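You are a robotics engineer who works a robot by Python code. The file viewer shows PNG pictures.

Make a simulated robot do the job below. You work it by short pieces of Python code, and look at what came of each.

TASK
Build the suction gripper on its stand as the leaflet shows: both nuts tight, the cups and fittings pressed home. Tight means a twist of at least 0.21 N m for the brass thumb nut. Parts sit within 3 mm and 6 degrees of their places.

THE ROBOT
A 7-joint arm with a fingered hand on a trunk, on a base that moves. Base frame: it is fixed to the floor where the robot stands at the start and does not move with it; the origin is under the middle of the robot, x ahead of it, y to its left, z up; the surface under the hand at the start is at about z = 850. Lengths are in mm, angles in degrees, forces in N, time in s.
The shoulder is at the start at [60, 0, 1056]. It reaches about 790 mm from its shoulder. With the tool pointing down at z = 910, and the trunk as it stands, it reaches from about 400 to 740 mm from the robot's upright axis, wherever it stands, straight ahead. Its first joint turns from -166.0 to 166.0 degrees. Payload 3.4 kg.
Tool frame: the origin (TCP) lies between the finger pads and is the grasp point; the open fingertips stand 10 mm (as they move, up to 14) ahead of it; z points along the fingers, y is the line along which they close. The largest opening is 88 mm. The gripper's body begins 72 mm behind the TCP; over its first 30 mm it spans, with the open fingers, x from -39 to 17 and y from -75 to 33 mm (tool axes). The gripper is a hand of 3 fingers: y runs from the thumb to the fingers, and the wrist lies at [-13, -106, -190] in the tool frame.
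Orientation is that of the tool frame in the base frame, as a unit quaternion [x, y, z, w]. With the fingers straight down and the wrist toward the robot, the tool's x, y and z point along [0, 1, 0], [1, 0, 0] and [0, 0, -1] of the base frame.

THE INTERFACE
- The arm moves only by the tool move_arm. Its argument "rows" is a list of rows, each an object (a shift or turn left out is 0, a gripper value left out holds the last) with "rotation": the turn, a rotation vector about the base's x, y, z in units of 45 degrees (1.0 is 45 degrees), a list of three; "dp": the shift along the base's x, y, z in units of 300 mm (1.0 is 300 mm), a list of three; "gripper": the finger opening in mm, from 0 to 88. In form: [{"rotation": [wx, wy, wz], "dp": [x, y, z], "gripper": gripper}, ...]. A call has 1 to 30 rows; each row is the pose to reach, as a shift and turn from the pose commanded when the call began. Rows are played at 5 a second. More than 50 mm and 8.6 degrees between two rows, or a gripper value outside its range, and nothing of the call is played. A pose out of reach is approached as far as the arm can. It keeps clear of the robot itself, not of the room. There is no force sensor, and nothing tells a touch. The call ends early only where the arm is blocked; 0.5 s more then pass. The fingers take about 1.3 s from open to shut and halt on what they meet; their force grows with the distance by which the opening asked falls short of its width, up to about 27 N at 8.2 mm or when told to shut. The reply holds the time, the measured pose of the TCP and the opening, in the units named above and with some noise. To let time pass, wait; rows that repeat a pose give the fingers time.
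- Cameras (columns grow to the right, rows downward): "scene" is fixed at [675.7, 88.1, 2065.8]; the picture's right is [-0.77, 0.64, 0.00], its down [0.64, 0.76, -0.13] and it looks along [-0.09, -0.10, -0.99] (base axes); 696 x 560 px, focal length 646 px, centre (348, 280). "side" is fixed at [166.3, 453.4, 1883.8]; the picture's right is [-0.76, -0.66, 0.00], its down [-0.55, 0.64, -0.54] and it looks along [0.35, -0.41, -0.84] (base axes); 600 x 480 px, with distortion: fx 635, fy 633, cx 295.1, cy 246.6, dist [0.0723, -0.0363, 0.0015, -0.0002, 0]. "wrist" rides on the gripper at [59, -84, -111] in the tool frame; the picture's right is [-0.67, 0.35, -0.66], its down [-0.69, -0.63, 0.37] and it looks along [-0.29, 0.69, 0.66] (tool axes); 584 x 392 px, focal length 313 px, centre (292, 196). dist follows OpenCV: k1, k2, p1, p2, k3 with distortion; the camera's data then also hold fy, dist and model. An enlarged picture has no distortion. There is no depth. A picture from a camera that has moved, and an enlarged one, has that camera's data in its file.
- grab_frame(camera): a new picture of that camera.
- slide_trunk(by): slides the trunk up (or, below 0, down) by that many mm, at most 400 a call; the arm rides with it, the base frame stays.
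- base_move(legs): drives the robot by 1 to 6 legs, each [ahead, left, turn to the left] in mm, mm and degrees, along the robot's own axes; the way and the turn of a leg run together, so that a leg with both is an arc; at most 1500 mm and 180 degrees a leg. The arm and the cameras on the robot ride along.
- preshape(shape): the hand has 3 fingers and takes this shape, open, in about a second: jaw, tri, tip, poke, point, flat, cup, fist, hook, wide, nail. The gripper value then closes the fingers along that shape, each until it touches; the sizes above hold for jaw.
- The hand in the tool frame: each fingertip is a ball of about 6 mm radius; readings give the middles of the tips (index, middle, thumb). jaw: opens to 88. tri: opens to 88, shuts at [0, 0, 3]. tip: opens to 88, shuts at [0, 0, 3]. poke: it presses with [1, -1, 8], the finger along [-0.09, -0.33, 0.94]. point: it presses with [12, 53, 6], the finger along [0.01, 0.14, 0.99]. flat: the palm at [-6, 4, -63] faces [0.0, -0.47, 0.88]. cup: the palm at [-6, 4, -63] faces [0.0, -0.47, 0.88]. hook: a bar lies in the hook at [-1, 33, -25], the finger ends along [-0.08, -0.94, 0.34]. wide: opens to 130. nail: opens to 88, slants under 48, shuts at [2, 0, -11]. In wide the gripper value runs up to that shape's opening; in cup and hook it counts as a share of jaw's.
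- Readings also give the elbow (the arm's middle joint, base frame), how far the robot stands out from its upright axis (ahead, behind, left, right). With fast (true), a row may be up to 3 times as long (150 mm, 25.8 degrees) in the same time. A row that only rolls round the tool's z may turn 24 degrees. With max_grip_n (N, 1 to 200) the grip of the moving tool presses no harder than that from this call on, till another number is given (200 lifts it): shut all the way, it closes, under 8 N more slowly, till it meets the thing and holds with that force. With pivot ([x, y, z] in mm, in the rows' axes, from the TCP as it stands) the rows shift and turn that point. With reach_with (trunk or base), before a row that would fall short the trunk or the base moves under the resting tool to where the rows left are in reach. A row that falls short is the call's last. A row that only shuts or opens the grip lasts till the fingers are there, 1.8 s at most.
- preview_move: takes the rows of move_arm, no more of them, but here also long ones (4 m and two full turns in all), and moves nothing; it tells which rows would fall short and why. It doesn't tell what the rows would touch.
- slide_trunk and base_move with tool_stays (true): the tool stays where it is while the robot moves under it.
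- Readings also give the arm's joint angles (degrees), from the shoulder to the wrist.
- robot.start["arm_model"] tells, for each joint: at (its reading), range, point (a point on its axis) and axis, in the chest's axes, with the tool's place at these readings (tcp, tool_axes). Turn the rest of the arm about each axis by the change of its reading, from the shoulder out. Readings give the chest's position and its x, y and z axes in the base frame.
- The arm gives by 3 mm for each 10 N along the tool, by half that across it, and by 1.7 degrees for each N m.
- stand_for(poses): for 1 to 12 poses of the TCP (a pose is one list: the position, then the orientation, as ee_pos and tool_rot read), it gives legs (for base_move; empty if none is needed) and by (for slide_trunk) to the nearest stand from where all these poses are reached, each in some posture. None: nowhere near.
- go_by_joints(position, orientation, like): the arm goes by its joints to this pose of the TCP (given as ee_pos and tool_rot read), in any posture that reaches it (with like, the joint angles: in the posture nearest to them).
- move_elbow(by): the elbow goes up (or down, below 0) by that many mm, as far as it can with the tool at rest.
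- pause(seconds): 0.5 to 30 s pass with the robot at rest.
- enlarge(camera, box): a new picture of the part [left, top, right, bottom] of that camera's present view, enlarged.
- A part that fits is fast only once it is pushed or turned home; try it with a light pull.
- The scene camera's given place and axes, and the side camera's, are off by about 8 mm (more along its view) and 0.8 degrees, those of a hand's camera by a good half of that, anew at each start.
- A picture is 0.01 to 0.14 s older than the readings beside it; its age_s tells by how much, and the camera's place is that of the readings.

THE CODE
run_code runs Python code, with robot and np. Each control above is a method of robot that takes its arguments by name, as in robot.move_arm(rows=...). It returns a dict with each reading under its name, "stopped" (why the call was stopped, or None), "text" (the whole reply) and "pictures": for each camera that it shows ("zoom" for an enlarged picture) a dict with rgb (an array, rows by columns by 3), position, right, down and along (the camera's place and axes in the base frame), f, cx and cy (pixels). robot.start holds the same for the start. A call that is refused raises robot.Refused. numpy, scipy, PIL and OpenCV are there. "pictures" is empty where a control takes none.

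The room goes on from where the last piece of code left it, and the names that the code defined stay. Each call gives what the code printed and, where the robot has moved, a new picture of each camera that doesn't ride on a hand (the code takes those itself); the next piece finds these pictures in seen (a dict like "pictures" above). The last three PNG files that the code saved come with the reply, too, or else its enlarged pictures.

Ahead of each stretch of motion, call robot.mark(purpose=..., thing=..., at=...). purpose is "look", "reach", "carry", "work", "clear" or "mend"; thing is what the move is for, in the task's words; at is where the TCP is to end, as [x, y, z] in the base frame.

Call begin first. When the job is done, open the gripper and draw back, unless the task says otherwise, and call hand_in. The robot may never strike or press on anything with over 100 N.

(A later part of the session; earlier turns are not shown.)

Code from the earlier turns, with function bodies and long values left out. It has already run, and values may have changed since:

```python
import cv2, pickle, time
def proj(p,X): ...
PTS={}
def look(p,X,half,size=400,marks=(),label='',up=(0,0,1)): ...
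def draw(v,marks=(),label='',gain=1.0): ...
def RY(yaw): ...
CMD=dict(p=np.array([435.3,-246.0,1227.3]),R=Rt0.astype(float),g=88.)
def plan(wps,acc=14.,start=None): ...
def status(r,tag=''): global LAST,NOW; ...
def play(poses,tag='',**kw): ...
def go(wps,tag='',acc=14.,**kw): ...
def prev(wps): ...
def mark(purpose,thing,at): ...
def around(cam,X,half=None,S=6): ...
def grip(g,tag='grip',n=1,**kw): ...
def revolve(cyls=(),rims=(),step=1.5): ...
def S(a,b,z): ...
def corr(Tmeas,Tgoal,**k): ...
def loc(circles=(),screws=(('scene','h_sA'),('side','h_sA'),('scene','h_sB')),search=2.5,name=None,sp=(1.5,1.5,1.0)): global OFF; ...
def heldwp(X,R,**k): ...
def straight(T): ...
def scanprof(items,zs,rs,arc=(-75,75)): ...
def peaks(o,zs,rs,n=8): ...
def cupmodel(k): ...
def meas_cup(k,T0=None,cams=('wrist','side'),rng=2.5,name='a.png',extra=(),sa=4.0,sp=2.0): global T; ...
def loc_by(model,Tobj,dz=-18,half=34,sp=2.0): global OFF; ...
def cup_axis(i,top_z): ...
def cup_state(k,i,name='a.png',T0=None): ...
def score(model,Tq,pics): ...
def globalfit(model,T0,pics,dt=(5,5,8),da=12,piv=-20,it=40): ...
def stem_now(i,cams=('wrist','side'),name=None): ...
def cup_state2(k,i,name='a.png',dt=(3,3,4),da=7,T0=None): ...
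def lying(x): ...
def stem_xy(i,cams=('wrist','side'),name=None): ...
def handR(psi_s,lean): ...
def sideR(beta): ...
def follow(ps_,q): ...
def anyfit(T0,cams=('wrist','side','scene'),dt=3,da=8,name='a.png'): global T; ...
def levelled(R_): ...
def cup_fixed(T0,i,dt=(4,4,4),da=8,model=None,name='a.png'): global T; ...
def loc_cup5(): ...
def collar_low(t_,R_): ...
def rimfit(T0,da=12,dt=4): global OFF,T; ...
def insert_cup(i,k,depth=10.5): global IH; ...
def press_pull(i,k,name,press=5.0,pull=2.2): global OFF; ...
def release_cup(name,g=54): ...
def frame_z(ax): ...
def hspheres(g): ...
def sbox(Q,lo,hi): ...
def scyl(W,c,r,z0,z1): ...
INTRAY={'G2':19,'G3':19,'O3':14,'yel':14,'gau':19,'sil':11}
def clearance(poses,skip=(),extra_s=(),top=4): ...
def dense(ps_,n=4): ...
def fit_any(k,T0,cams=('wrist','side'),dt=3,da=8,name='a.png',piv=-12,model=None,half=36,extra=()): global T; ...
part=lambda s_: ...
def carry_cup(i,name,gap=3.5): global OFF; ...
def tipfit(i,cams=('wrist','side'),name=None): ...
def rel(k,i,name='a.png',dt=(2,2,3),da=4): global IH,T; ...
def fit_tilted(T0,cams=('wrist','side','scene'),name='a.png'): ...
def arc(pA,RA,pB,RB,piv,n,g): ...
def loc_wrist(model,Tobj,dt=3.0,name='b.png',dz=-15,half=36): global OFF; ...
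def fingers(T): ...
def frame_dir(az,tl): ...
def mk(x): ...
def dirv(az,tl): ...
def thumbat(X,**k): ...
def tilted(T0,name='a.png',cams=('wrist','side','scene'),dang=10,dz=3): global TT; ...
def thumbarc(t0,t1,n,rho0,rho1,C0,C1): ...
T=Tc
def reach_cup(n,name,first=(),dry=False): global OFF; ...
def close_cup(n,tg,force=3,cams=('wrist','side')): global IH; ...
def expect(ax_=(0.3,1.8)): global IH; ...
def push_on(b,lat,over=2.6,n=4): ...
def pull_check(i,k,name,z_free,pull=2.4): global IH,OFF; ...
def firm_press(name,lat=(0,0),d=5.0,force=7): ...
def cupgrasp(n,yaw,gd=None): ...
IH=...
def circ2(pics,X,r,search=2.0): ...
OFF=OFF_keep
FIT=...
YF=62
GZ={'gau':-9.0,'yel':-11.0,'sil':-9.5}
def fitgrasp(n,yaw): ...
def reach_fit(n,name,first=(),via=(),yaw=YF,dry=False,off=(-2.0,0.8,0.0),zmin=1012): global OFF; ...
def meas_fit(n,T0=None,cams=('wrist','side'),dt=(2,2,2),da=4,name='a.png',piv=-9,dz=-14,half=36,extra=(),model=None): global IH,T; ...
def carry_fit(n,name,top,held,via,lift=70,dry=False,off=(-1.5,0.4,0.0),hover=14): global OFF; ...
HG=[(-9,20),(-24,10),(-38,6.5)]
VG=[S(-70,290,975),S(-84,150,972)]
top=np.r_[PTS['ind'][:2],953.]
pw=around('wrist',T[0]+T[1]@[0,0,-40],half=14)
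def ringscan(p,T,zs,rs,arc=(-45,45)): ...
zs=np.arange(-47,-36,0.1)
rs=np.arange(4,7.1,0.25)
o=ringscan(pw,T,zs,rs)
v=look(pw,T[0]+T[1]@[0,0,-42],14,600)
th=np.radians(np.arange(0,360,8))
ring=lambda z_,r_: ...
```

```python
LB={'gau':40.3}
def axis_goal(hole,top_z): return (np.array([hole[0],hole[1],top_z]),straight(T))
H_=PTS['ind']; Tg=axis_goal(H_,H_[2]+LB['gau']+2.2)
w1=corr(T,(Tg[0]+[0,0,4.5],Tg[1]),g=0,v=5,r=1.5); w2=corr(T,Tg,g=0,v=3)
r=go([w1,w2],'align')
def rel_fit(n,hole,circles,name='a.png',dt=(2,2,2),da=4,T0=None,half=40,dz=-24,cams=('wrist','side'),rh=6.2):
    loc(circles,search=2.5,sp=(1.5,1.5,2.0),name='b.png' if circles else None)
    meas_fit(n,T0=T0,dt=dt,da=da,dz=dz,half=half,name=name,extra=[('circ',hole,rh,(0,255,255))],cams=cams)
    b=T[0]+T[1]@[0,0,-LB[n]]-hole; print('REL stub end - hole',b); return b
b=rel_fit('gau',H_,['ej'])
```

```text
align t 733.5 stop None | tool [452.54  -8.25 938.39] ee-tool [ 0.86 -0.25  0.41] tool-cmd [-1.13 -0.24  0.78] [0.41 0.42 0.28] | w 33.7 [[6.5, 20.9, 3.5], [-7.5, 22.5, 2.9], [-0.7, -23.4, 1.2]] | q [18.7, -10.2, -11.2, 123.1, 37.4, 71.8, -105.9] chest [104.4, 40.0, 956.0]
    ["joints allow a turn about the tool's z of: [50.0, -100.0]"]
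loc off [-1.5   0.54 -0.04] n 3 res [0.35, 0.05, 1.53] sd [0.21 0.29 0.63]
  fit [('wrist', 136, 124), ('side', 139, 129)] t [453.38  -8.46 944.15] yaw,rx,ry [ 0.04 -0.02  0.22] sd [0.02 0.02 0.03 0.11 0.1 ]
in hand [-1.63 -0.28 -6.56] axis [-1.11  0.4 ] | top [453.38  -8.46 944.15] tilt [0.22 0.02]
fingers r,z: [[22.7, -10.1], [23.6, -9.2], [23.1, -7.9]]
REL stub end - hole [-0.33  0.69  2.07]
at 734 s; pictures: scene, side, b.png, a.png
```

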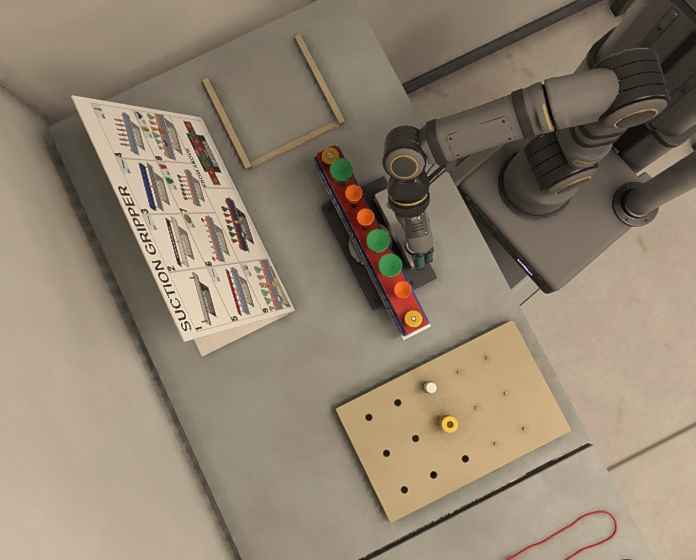

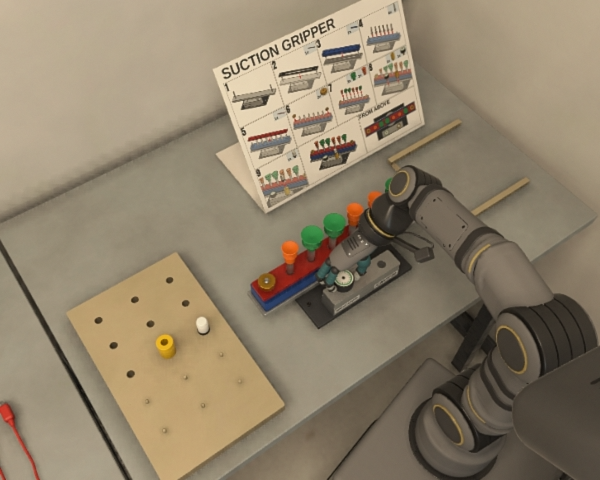

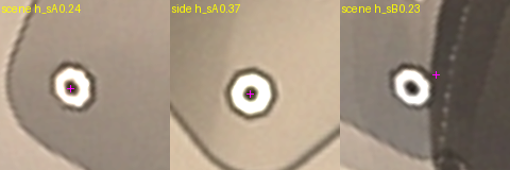

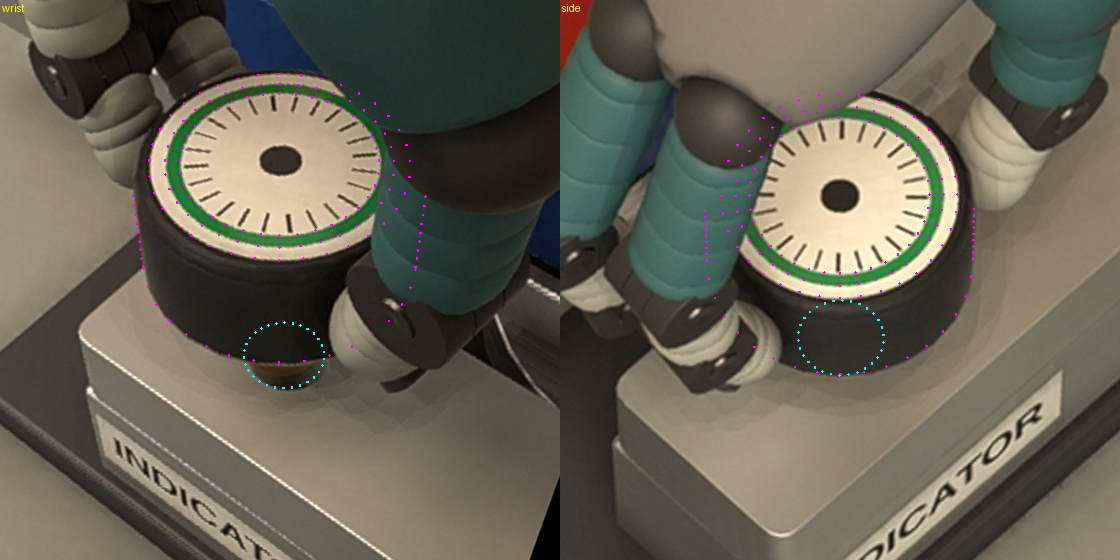

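```python
z_free=OFF[2]; mark('work','gauge (push into the INDICATOR hole)',CMD['p']+[0,0,-15])
p1=CMD['p']+[0.25,-0.55,-0.9]; tot=b[2]-0.9+12+1.2; R_=CMD['R'].copy()
r=play([dict(p=p1,R=R_,g=0.)]+[dict(p=p1+[0,0,-tot*s_],R=R_,g=0.) for s_ in np.arange(1,5)/4],'in')
SCR=(('scene','h_sA'),('side','h_sA'))
def rel_fit(n,hole,circles=(),name='a.png',dt=(2,2,2),da=4,T0=None,half=40,dz=-24,cams=('wrist','side'),rh=6.2,search=3):
    loc(circles,screws=SCR,search=search,sp=(1.5,1.5,2.5),name='b.png')
    meas_fit(n,T0=T0,dt=dt,da=da,dz=dz,half=half,name=name,extra=[('circ',hole,rh,(0,255,255))],cams=cams)
    b=T[0]+T[1]@[0,0,-LB[n]]-hole; print('REL stub end - hole',b); return b
b=rel_fit('gau',H_,T0=(np.r_[H_[:2],931.],np.eye(3)),dt=(3,3,5),da=7); print('give',OFF[2]-z_free)
```

```text
in t 734.8 stop None | tool [452.04  -9.   924.52] ee-tool [ 1.86 -0.9  -1.12] tool-cmd [-1.88 -0.44  2.19] [0.33 0.42 0.28] | w 34.1 [[6.5, 20.9, 3.5], [-7.5, 22.5, 2.9], [-0.7, -23.4, 1.2]] | q [18.7, -8.9, -11.6, 124.6, 38.3, 69.9, -108.2] chest [104.2, 40.1, 956.1]
    ["joints allow a turn about the tool's z of: [60.0, -100.0]"]
loc off [-1.17 -0.15  1.54] n 2 res [0.04, 0.07] sd [0.22 0.28 0.64]
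  fit [('wrist', 137, 124), ('side', 139, 122)] t [454.04  -9.54 931.08] yaw,rx,ry [-0.   -0.15  0.  ] sd [0.02 0.02 0.03 0.11 0.1 ]
in hand [-1.64 -0.11 -7.18] axis [-0.9   0.34] | top [454.04  -9.54 931.08] tilt [0.   0.15]
fingers r,z: [[22.5, -10.7], [23.5, -9.9], [23.3, -8.5]]
REL stub end - hole [  0.48  -0.48 -11.  ]
give 1.5783444780438458
at 735 s; pictures: scene, side, b.png, a.png
```

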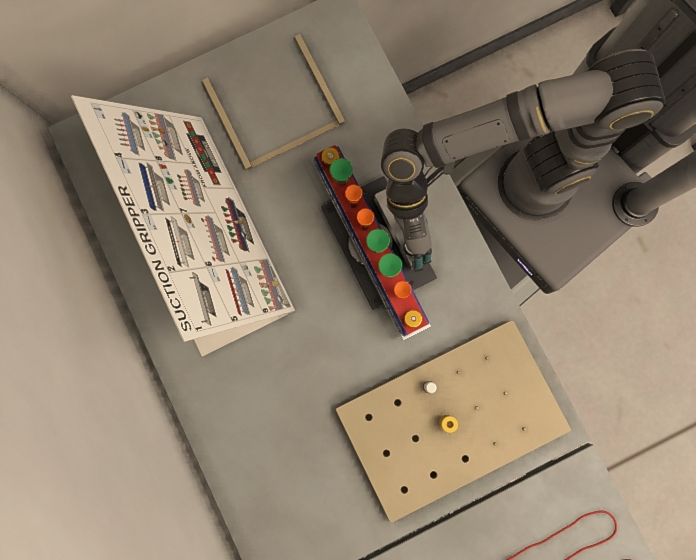

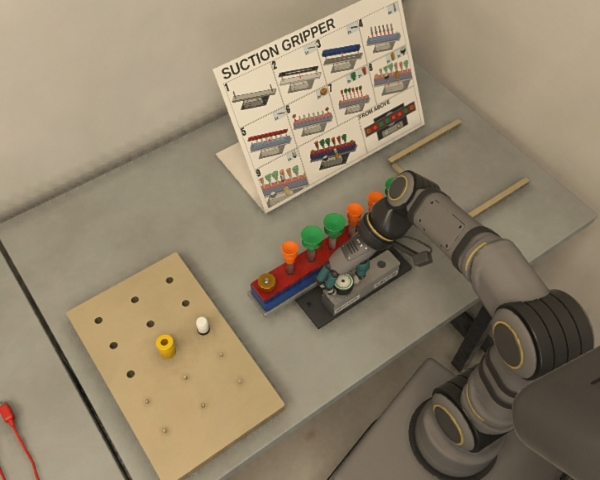

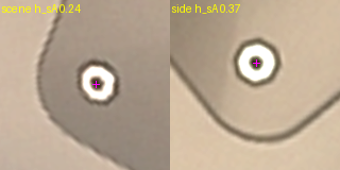

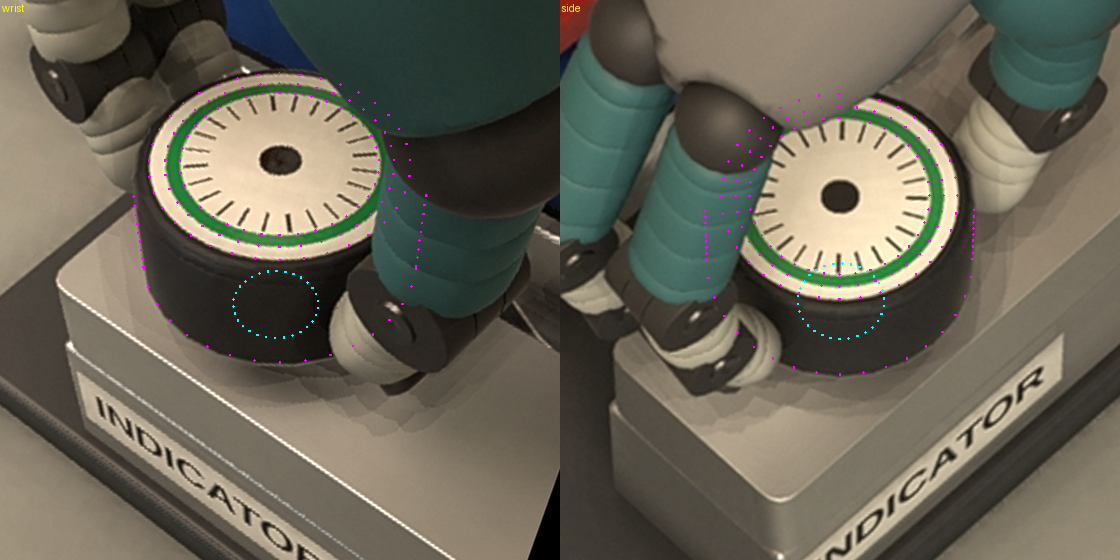

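```python
firm_press('gauge',d=4.4,force=13); OFF=OFF+[0,0,3.0]
b=rel_fit('gau',H_,T0=(np.r_[H_[:2],930.4],np.eye(3)),dt=(2,2,3),da=4); print('give',OFF[2]-z_free)
```

```text
press t 735.5 stop None | tool [452.05  -9.78 922.98] ee-tool [ 1.75 -0.42 -1.28] tool-cmd [-1.88 -1.22  5.05] [0.37 0.22 0.24] | w 33.7 [[7.1, 20.2, 3.4], [-7.4, 19.8, 1.1], [-0.3, -22.8, 1.7]] | q [18.6, -8.7, -11.6, 124.9, 38.4, 69.5, -108.5] chest [104.6, 39.4, 955.5]
    ["joints allow a turn about the tool's z of: [60.0, -100.0]"]
loc off [-1.1   0.22  3.77] n 2 res [0.07, 0.06] sd [0.22 0.28 0.64]
  fit [('wrist', 134, 124), ('side', 138, 121)] t [453.74  -9.34 930.37] yaw,rx,ry [ 0.   -0.19 -0.34] sd [0.02 0.02 0.03 0.11 0.1 ]
in hand [-1.44 -0.41 -8.65] axis [-0.73  0.35] | top [453.74  -9.34 930.37] tilt [-0.34  0.19]
fingers r,z: [[22.3, -12.0], [21.2, -9.5], [22.4, -10.5]]
REL stub end - hole [  0.42  -0.31 -11.7 ]
give 3.8127499214941736
at 735 s; pictures: scene, side, b.png, a.png
```

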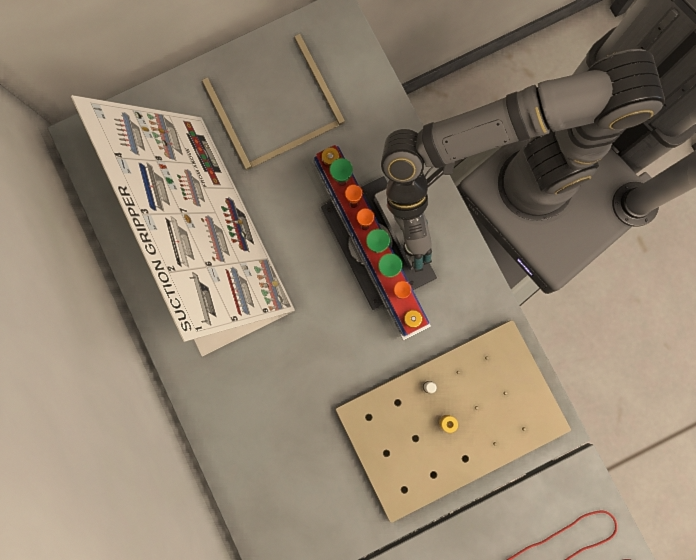

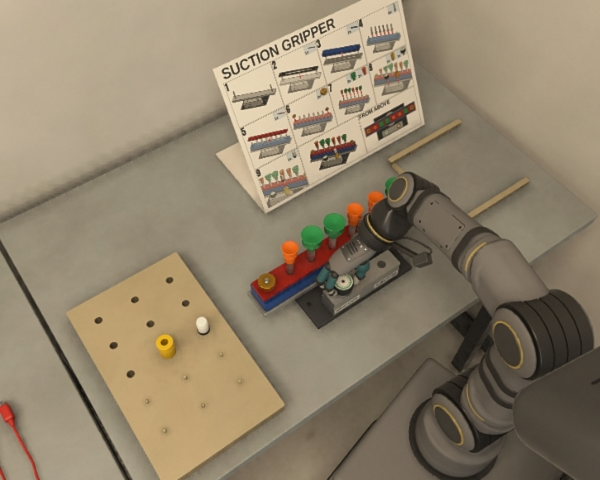

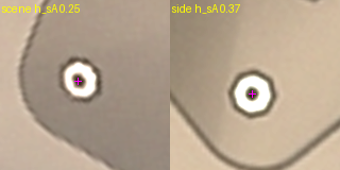

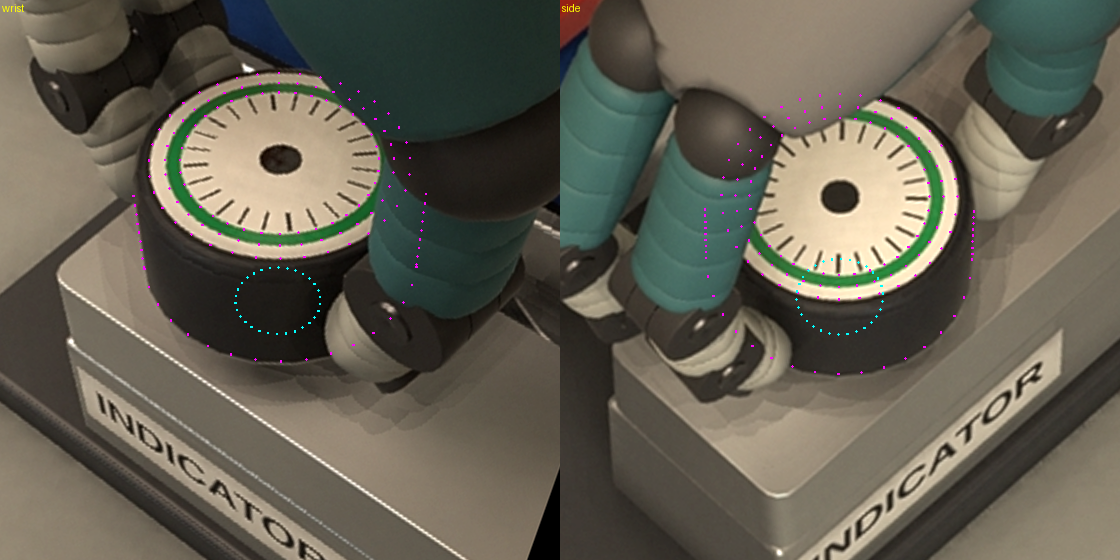

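```python
def pull_fit(n,name,hole,z_free,pull=2.5,**kw):
    global OFF
    up=max(OFF[2]-z_free,0)+pull; o0=OFF.copy(); z0=T[0][2]
    mark('work',name+' (check with a light pull)',CMD['p']+[0,0,up])
    r=go([dict(p=CMD['p']+[0,0,up],R=CMD['R'],g=0,v=3.0)],'pull'); OFF=np.r_[o0[:2],z_free-pull+1.0]
    b=rel_fit(n,hole,T0=T,dt=(2,2,4),da=4,**kw); print('PULL %.0f N, rose %.2f'%((z_free-OFF[2])/0.3,T[0][2]-z0)); return b
b=pull_fit('gau','gauge',H_,z_free)
```

```text
pull t 736.3 stop None | tool [452.76  -9.12 924.24] ee-tool [ 0.24 -0.68 -0.74] tool-cmd [-1.16 -0.57  0.  ] [0.38 0.49 0.33] | w 32.2 [[7.1, 20.2, 3.4], [-7.6, 21.1, 2.7], [-0.3, -22.8, 1.7]] | q [18.6, -8.8, -11.6, 124.7, 38.2, 69.8, -108.1] chest [105.0, 39.4, 955.2]
    ["joints allow a turn about the tool's z of: [60.0, -100.0]"]
loc off [-1.24  0.21 -1.42] n 2 res [0.07, 0.07] sd [0.22 0.28 0.64]
  fit [('wrist', 134, 122), ('side', 134, 124)] t [453.73  -9.36 930.21] yaw,rx,ry [-0.    0.1  -0.21] sd [0.02 0.01 0.03 0.11 0.09]
in hand [-1.5  -0.39 -7.37] axis [-0.75  0.04] | top [453.73  -9.36 930.21] tilt [-0.21 -0.1 ]
fingers r,z: [[22.3, -10.9], [22.4, -10.0], [22.4, -9.1]]
REL stub end - hole [  0.31  -0.13 -11.87]
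PULL 5 N, rose -0.17
at 736 s; pictures: scene, side, b.png, a.png
```

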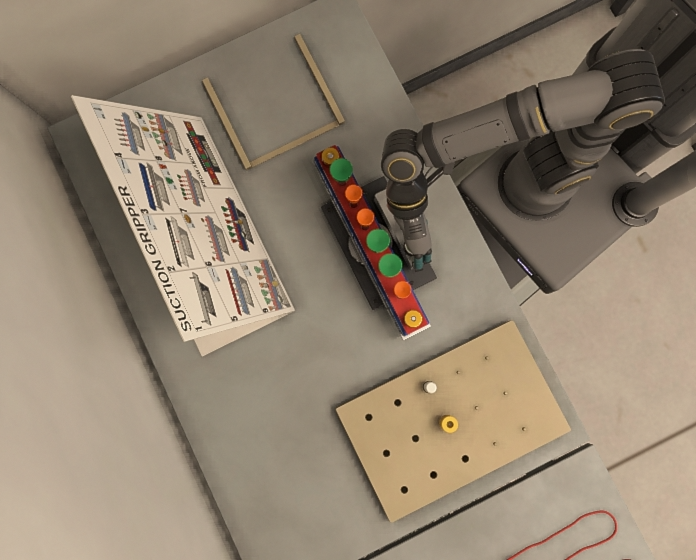

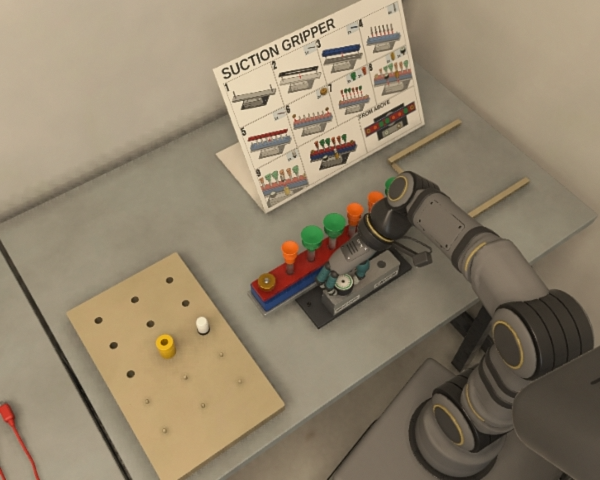

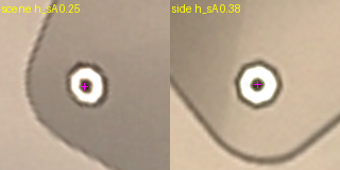

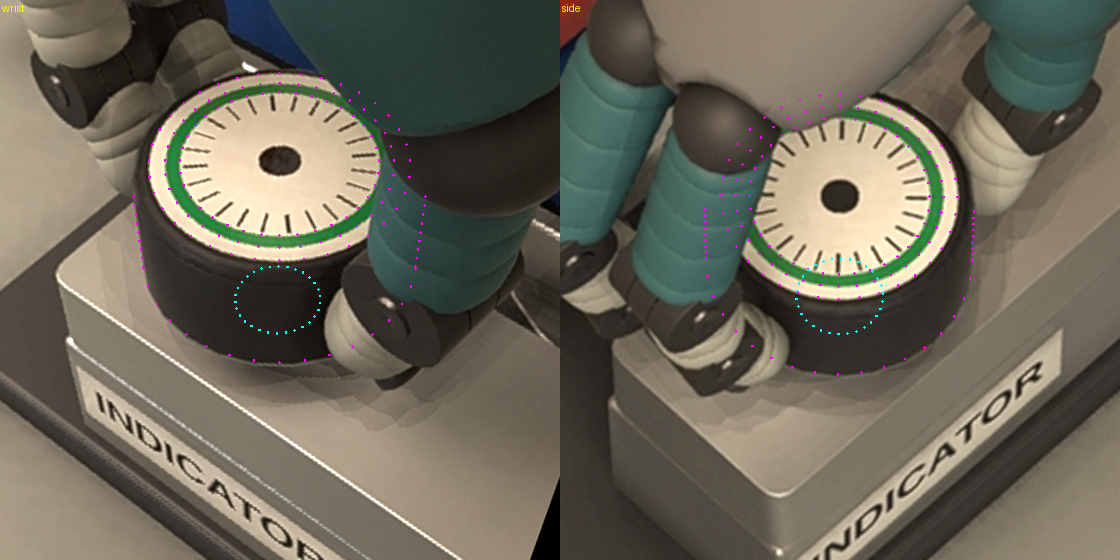

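```python
EXTRA={'gauge':(PTS['ind'],19,902,930.3)}
first=[dict(p=CMD['p']+[-2,0,34],R=CMD['R'],g=52,v=20,r=14)]
via=[dict(p=S(-84,160,968),R=RY(YF),g=44,v=42,r=55),dict(p=S(-45,280,972),R=RY(YF),g=44,v=42,r=50)]
g_keep=CMD['g']; CMD['g']=52; reach_fit('yel','yellow ejector',first=first,via=via,dry=True,off=(-1.9,1.6,0.7)); CMD['g']=g_keep
```

```text
18 rows; every row is in reach
clear: [((5.9, 'tt', 0), 'gauge'), ((8.3, 'tt', 64), 'yel'), ((12.9, 'mP', 0), 'bar'), ((16.1, 'tt', 0), 'block'), ((21.0, 'it', 71), 'tray'), ((21.5, 'tI', 71), 'sil')]
at 736 s; pictures: scene, side
```

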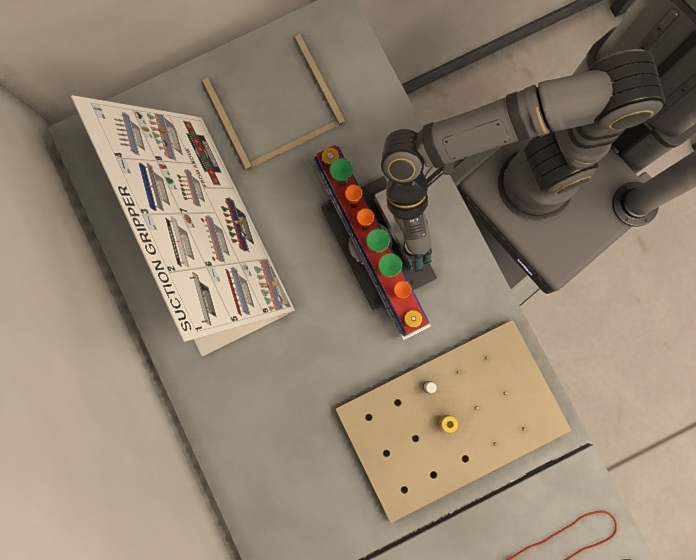

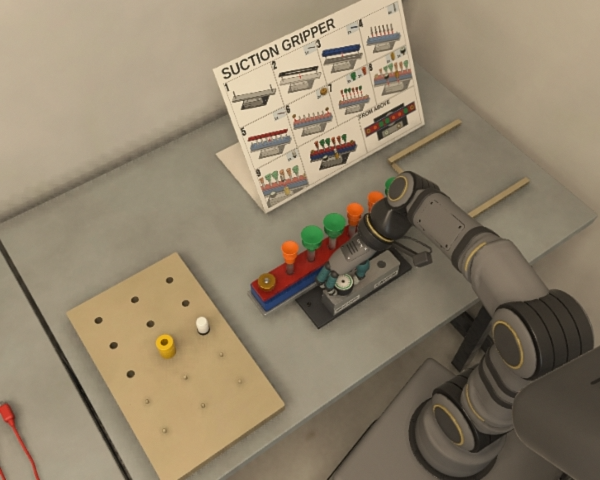

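```python
GZ['yel']=-15.0
mark('clear','gauge',CMD['p']+[0,0,34]); grip(52,'open')
tg=reach_fit('yel','yellow ejector',first=first,via=via,off=(-1.9,1.6,0.7))
```

```text
open t 737.6 stop None | tool [453.65 -12.35 924.93] ee-tool [ 0.25  1.85 -0.73] tool-cmd [-0.28 -3.79  0.69] [0.32 0.53 0.14] | w 51.0 [[8.3, 32.2, 2.6], [-6.6, 31.5, 3.2], [0.2, -33.2, 3.1]] | q [18.6, -8.9, -11.6, 124.5, 38.2, 69.9, -108.0] chest [105.0, 39.4, 955.4]
    ["joints allow a turn about the tool's z of: [60.0, -100.0]"]
18 rows; every row is in reach
clear: [((5.9, 'tt', 0), 'gauge'), ((8.3, 'tt', 61), 'yel'), ((12.9, 'mP', 0), 'bar'), ((16.1, 'tt', 0), 'block'), ((17.0, 'it', 71), 'tray'), ((20.0, 'tI', 71), 'sil')]
to yel t 741.8 stop None | tool [608.78 265.83 900.17] ee-tool [ 0.32 -0.53 -1.97] tool-cmd [-1.44  0.3   0.83] [0.34 0.38 0.25] | w 44.4 [[7.8, 28.5, 2.5], [-6.5, 28.2, 3.0], [0.0, -28.9, 2.3]] | q [0.0, 22.8, 20.8, 92.6, 26.9, 41.9, -61.0] chest [106.5, 38.4, 955.8]
    ["joints allow a turn about the tool's z of: [160.0, -70.0]"]
  fit [('wrist', 112, 104)] t [610.28 267.3  912.9 ] yaw,rx,ry [ 0.    0.   -0.01] sd [0.1  0.06 0.13]
off [-2.66  1.13 -0.16] in hand [ -1.54   1.09 -12.87] axis [0.5  0.12]
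tool-tg [-0.76 -0.47 -0.86]
at 742 s; pictures: scene, side, a.png
```

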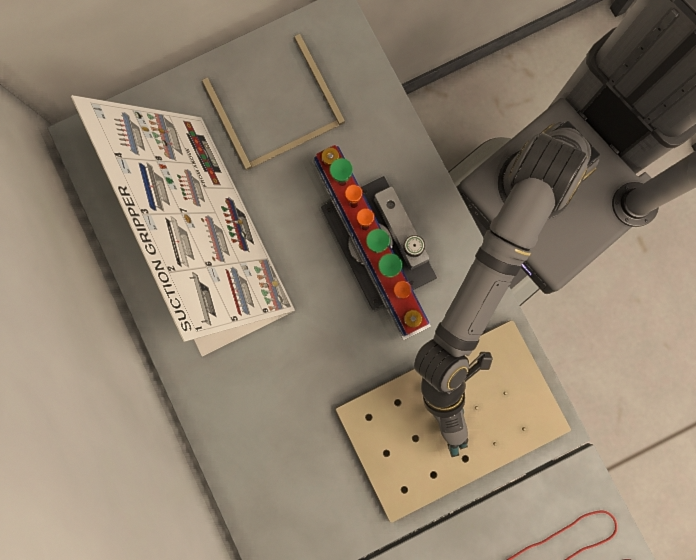

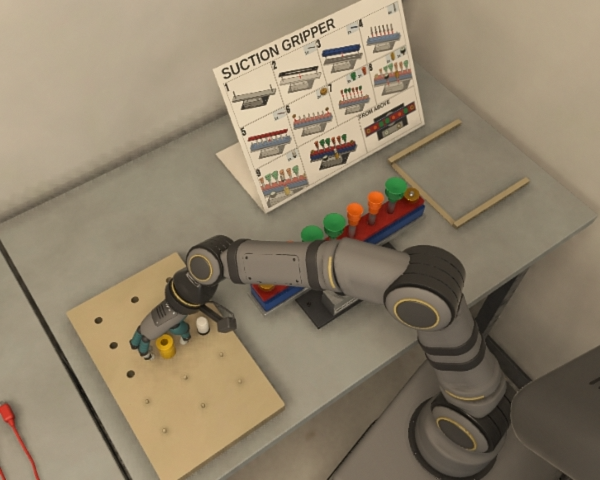

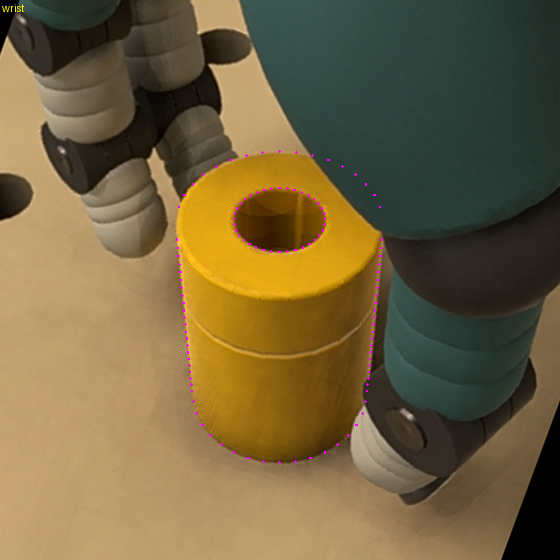

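```python
r=grip(0,'close',max_grip_n=4)
loc([],screws=SCR,search=2.5,sp=(1,1,1)); pics=meas_fit('yel',(PTS['yel'].copy(),np.eye(3)),piv=-15,dz=-18); print(T[0]-PTS['yel'])
INTRAY.pop('yel'); LB['yel']=50.0
top=np.r_[PTS['ej'][:2],901.8+38+16+6]; HY=[(-10,15),(-28,15),(-46,8.5)]
VY=[S(-55,270,992),S(-86,150,998),S(-80,20,998)]
carry_fit('yel','yellow ejector',top,HY,VY,lift=76,dry=True,hover=20)
```

```text
close t 743.4 stop None | tool [609.02 265.82 900.11] ee-tool [ 0.28 -0.42 -1.91] tool-cmd [-1.19  0.3   0.77] [0.33 0.36 0.26] | w 21.5 [[6.7, 16.0, 3.7], [-6.5, 17.1, 3.4], [-0.6, -18.3, 2.5]] | q [-0.1, 22.9, 20.8, 92.5, 26.9, 41.8, -61.0] chest [106.5, 38.4, 955.7]
    ["joints allow a turn about the tool's z of: [160.0, -70.0]"]
loc off [-2.42  1.2  -0.05] n 1 res [0.02] sd [0.5  0.34 0.89]
  fit [('wrist', 109, 98), ('side', 111, 90)] t [608.67 265.83 912.47] yaw,rx,ry [ 0.    0.36 -0.24] sd [0.03 0.02 0.04 0.06 0.07]
in hand [ -1.07  -0.36 -13.2 ] axis [ 0.51 -0.3 ] | top [608.67 265.83 912.47] tilt [-0.24 -0.36]
fingers r,z: [[18.1, -16.9], [18.2, -16.7], [18.0, -15.6]]
[-0.85 -1.    0.43]
20 rows; every row is in reach
clear: [((5.5, 'held', 65), 'block'), ((11.9, 'held', 42), 'gauge'), ((16.9, 'mD', 65), 'bar'), ((28.7, 'mP', 49), 'cup3'), ((29.5, 'mM', 65), 'cup4'), ((30.3, 'held', 0), 'tray'), ((30.8, 'col', 65), 'cup6')]
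at 743 s; pictures: scene, side, a.png
```

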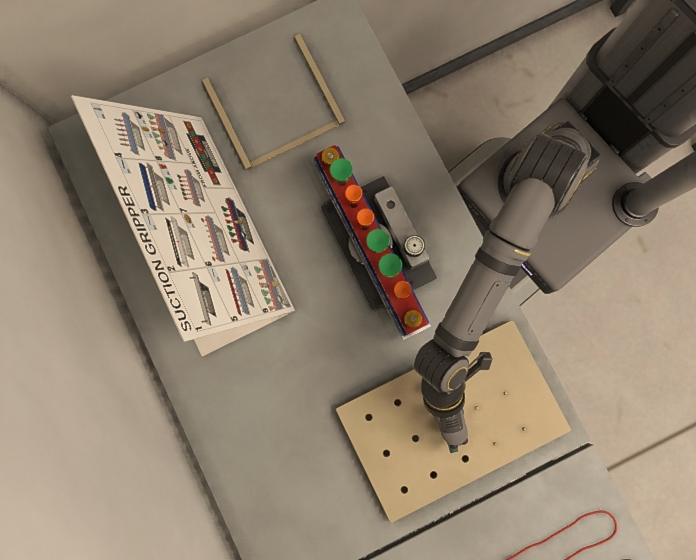

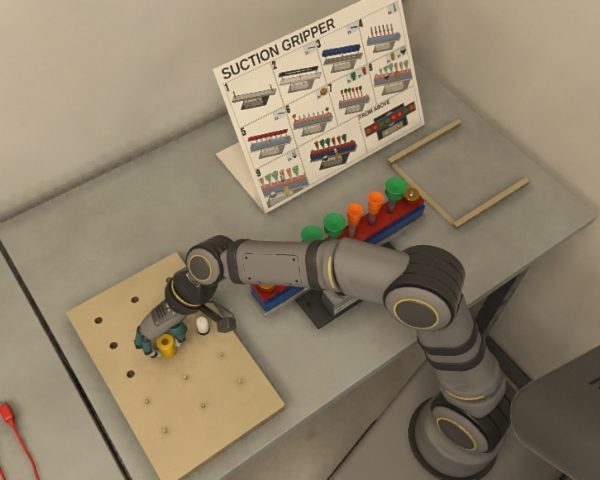

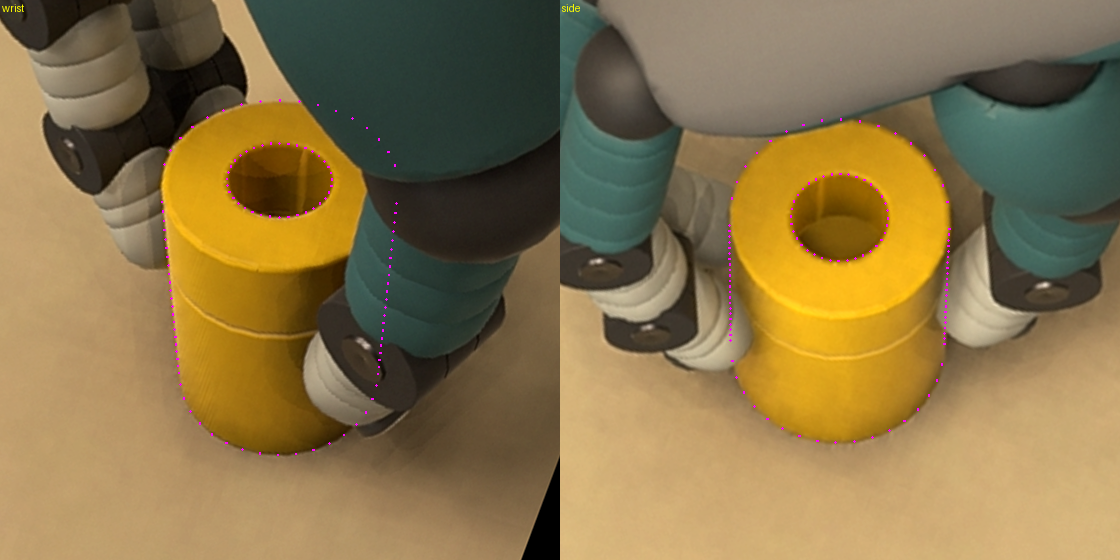

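```python
VY=[S(-55,270,995),S(-86,150,1002),S(-80,15,1002)]
r=carry_fit('yel','yellow ejector',top,HY,VY,lift=78,hover=20,off=(-1.3,0.0,0.1))
H_=PTS['ej']
b=rel_fit('yel',H_,['ej'],dt=(3,3,3),da=6,half=44,dz=-30,rh=8.2)
pw=around('wrist',T[0]+T[1]@[0,0,-48],half=16)
zs=np.arange(-58,-42,0.1); rs=np.arange(5.5,8.6,0.25); o=ringscan(pw,T,zs,rs,arc=(-70,70))
print([(float(r_),round(float(zs[o[:,j].argmax()]),1),round(float(o[:,j].max()),1)) for j,r_ in enumerate(rs)])
draw(look(pw,T[0]+T[1]@[0,0,-50],16,600),[],'',1.6).save('c.png')
```

```text
20 rows; every row is in reach
clear: [((5.5, 'held', 65), 'block'), ((15.9, 'held', 43), 'gauge'), ((16.9, 'mD', 65), 'bar'), ((29.1, 'mP', 49), 'cup3'), ((29.5, 'mM', 65), 'cup4'), ((30.8, 'col', 65), 'cup6'), ((30.9, 'held', 0), 'tray')]
carry t 747.9 stop None | tool [432.24 -98.89 949.32] ee-tool [-0.34  1.39 -0.12] tool-cmd [-0.32 -3.    0.8 ] [0.32 0.31 0.17] | w 21.3 [[8.1, 16.1, 3.6], [-6.5, 17.1, 3.4], [1.9, -19.5, 2.6]] | q [25.5, -1.2, -20.2, 111.8, 34.4, 84.2, -115.6] chest [106.1, 37.9, 955.8]
    ["joints allow a turn about the tool's z of: [90.0, -80.0]"]
loc off [-1.82 -0.27  0.76] n 3 res [0.05, 0.25, 0.31] sd [0.16 0.11 0.28]
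  fit [('wrist', 107, 96), ('side', 110, 100)] t [431.78 -97.05 962.55] yaw,rx,ry [-0.09  0.37  0.16] sd [0.03 0.02 0.03 0.07 0.07]
in hand [ -1.12  -0.33 -13.3 ] axis [ 0.62 -0.42] | top [431.78 -97.05 962.55] tilt [ 0.16 -0.37]
fingers r,z: [[18.8, -16.9], [18.1, -16.9], [19.5, -15.7]]
REL stub end - hole [-0.53 -0.02 10.79]
[(5.5, -53.6, 9.0), (5.75, -53.2, 9.0), (6.0, -52.8, 8.8), (6.25, -52.5, 8.8), (6.5, -52.4, 8.9), (6.75, -51.6, 9.2), (7.0, -51.2, 9.4), (7.25, -50.8, 9.5), (7.5, -50.4, 9.6), (7.75, -50.0, 9.5), (8.0, -49.5, 9.5), (8.25, -49.1, 9.5), (8.5, -48.7, 9.5)]
at 748 s; pictures: scene, side, b.png, a.png, c.png
```

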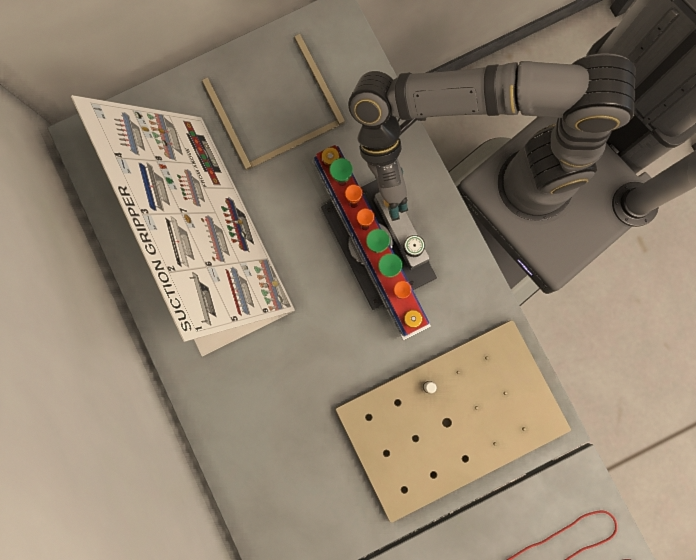

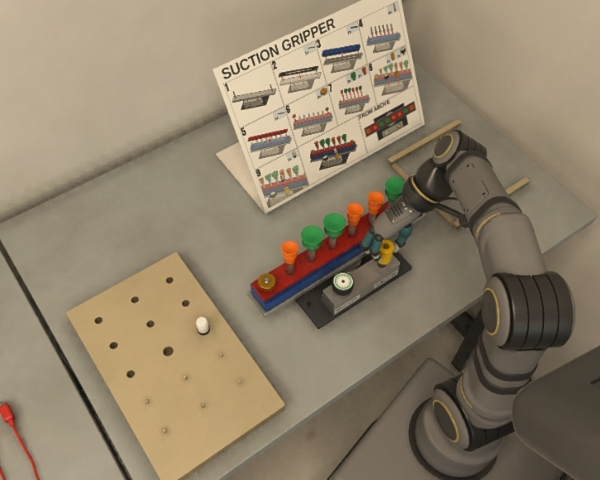

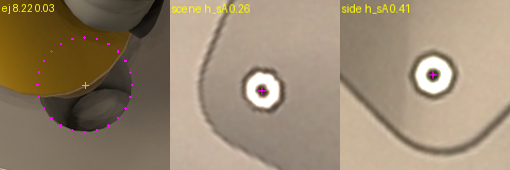

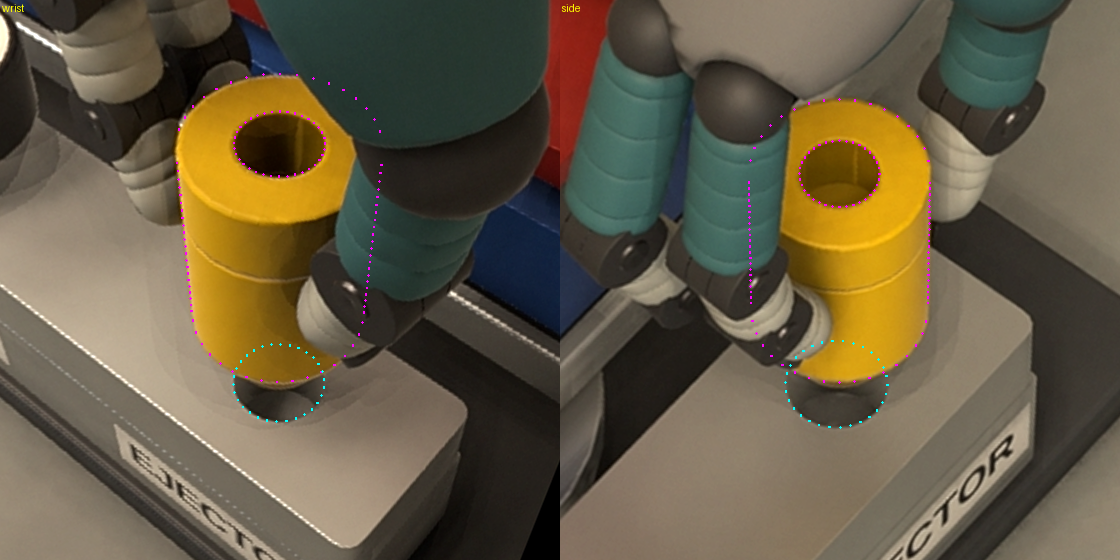

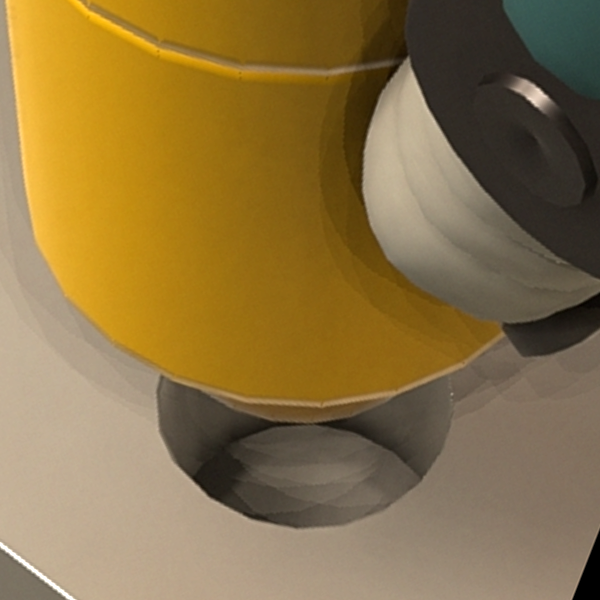

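```python
LB['yel']=51.0
r=go([corr(T,axis_goal(H_,H_[2]+LB['yel']+2.2),g=0,v=4)],'align')
b=rel_fit('yel',H_,half=44,dz=-30,rh=8.2)
```

```text
align t 748.7 stop None | tool [432.17 -97.96 940.09] ee-tool [-0.87 -0.24  1.31] tool-cmd [-0.82 -2.32 -0.83] [-0.03  0.36  0.13] | w 21.3 [[8.1, 16.1, 3.6], [-6.5, 17.1, 3.4], [1.9, -19.5, 2.6]] | q [25.3, -1.0, -20.0, 113.0, 34.3, 82.4, -116.3] chest [106.1, 37.9, 955.8]
    ["joints allow a turn about the tool's z of: [90.0, -80.0]"]
loc off [-1.11 -0.83  0.09] n 2 res [0.17, 0.16] sd [0.22 0.32 0.63]
  fit [('wrist', 106, 96), ('side', 109, 104)] t [432.77 -97.03 954.05] yaw,rx,ry [-0.12 -0.91  0.27] sd [0.03 0.02 0.03 0.08 0.07]
in hand [ -0.93  -0.25 -13.05] axis [0.69 0.17] | top [432.77 -97.03 954.05] tilt [0.27 0.91]
fingers r,z: [[18.8, -16.5], [18.2, -16.5], [19.4, -15.7]]
REL stub end - hole [ 0.35 -1.13  1.3 ]
at 749 s; pictures: scene, side, b.png, a.png
```

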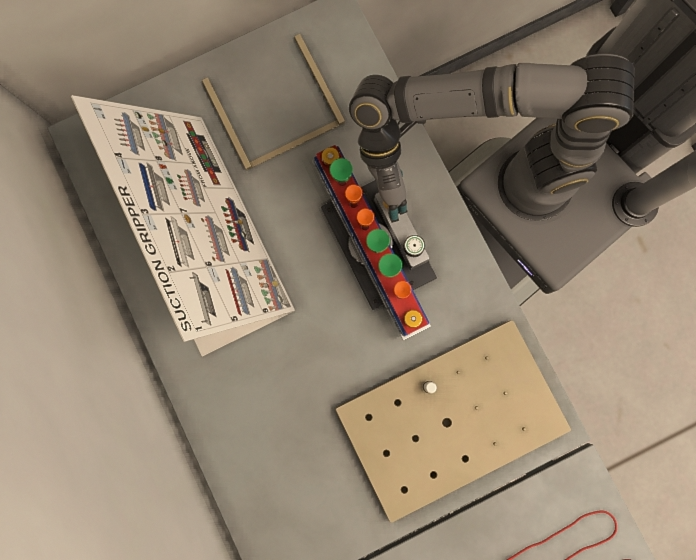

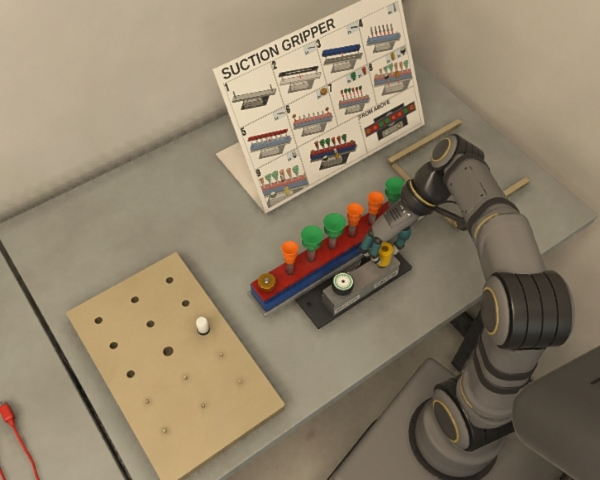

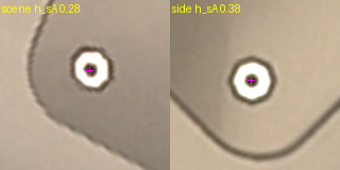

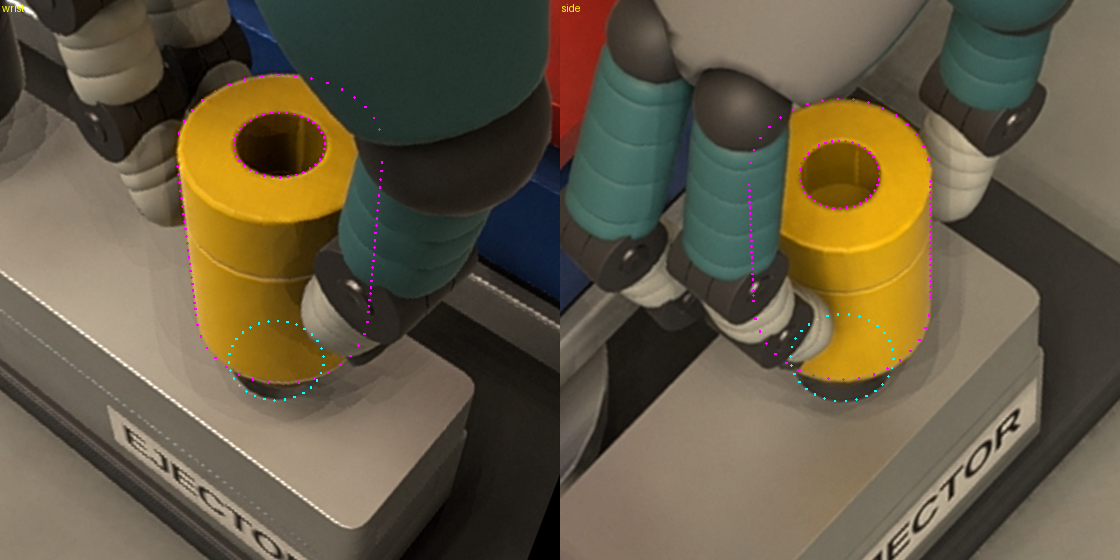

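```python
b=rel_fit('yel',H_,circles=[(H_,8.2,(160,250))],half=30,dz=-42,rh=8.2)
```

```text
loc off [-1.49 -0.45  0.19] n 3 res [0.08, 0.68, 0.39] sd [0.18 0.11 0.31]
  fit [('wrist', 106, 101), ('side', 108, 98)] t [432.52 -96.78 954.28] yaw,rx,ry [-0.12 -0.51  0.21] sd [0.02 0.02 0.03 0.07 0.07]
in hand [ -1.12  -0.31 -13.17] axis [ 0.55 -0.2 ] | top [432.52 -96.78 954.28] tilt [0.22 0.51]
fingers r,z: [[18.8, -16.7], [18.1, -16.7], [19.5, -15.7]]
REL stub end - hole [ 0.16 -0.53  1.52]
at 749 s; pictures: b.png, a.png
```

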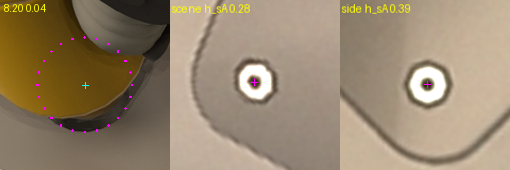

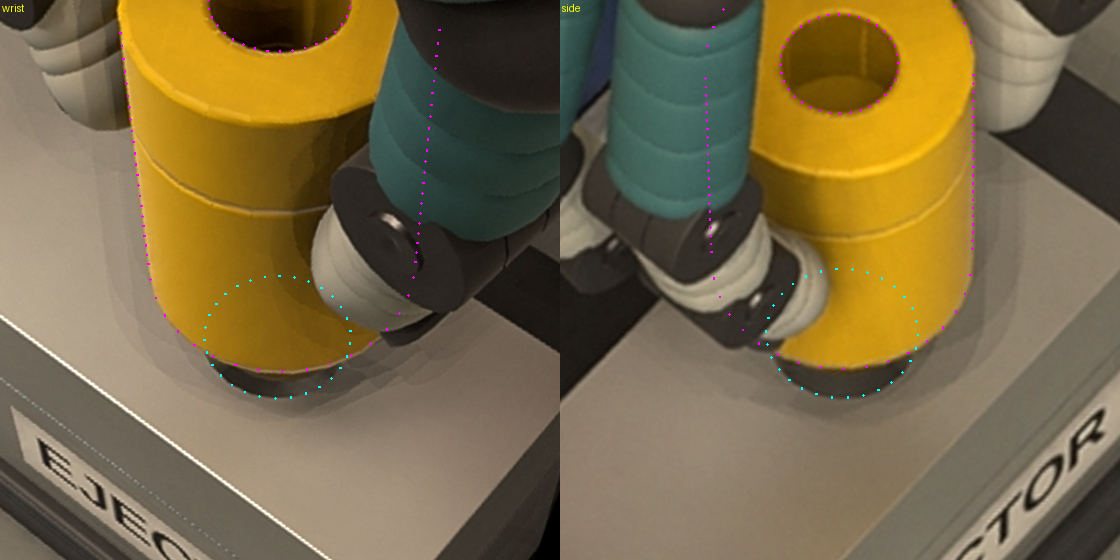

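```python
z_free=0.25; mark('work','yellow ejector (push into the EJECTOR hole)',CMD['p']+[0,0,-15])
p1=CMD['p']+[-0.15,0.5,-0.6]; tot=(T[0][2]-939.8)-0.6+1.0; R_=CMD['R'].copy()
r=play([dict(p=p1,R=R_,g=0.)]+[dict(p=p1+[0,0,-tot*s_],R=R_,g=0.) for s_ in np.arange(1,5)/4],'in')
b=rel_fit('yel',H_,T0=(np.r_[H_[:2],941.5],np.eye(3)),dt=(3,3,5),da=7,half=40,dz=-22,rh=8.2); print('give',OFF[2]-z_free)
```

```text
in t 750.0 stop None | tool [431.57 -95.98 928.14] ee-tool [ 0.63 -1.32 -1.34] tool-cmd [-1.28 -0.84  2.7 ] [0.13 0.22 0.1 ] | w 21.3 [[8.1, 15.3, 3.5], [-6.5, 17.1, 3.4], [1.9, -19.5, 2.6]] | q [25.4, -0.3, -20.1, 114.9, 34.7, 80.4, -118.0] chest [106.0, 37.9, 955.9]
    ["joints allow a turn about the tool's z of: [100.0, -80.0]"]
loc off [-1.32  0.04  1.45] n 2 res [0.08, 0.06] sd [0.22 0.31 0.63]
  fit [('wrist', 109, 98), ('side', 103, 96)] t [432.12 -95.84 941.04] yaw,rx,ry [-0.01 -1.   -0.46] sd [0.02 0.02 0.03 0.08 0.07]
in hand [ -0.76  -0.5  -14.15] axis [1.33 0.13] | top [432.12 -95.84 941.04] tilt [-0.46  1.  ]
fingers r,z: [[18.4, -17.4], [18.4, -17.6], [19.2, -16.7]]
REL stub end - hole [  0.35  -0.03 -11.71]
give 1.2026676553590505
at 750 s; pictures: scene, side, b.png, a.png
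```

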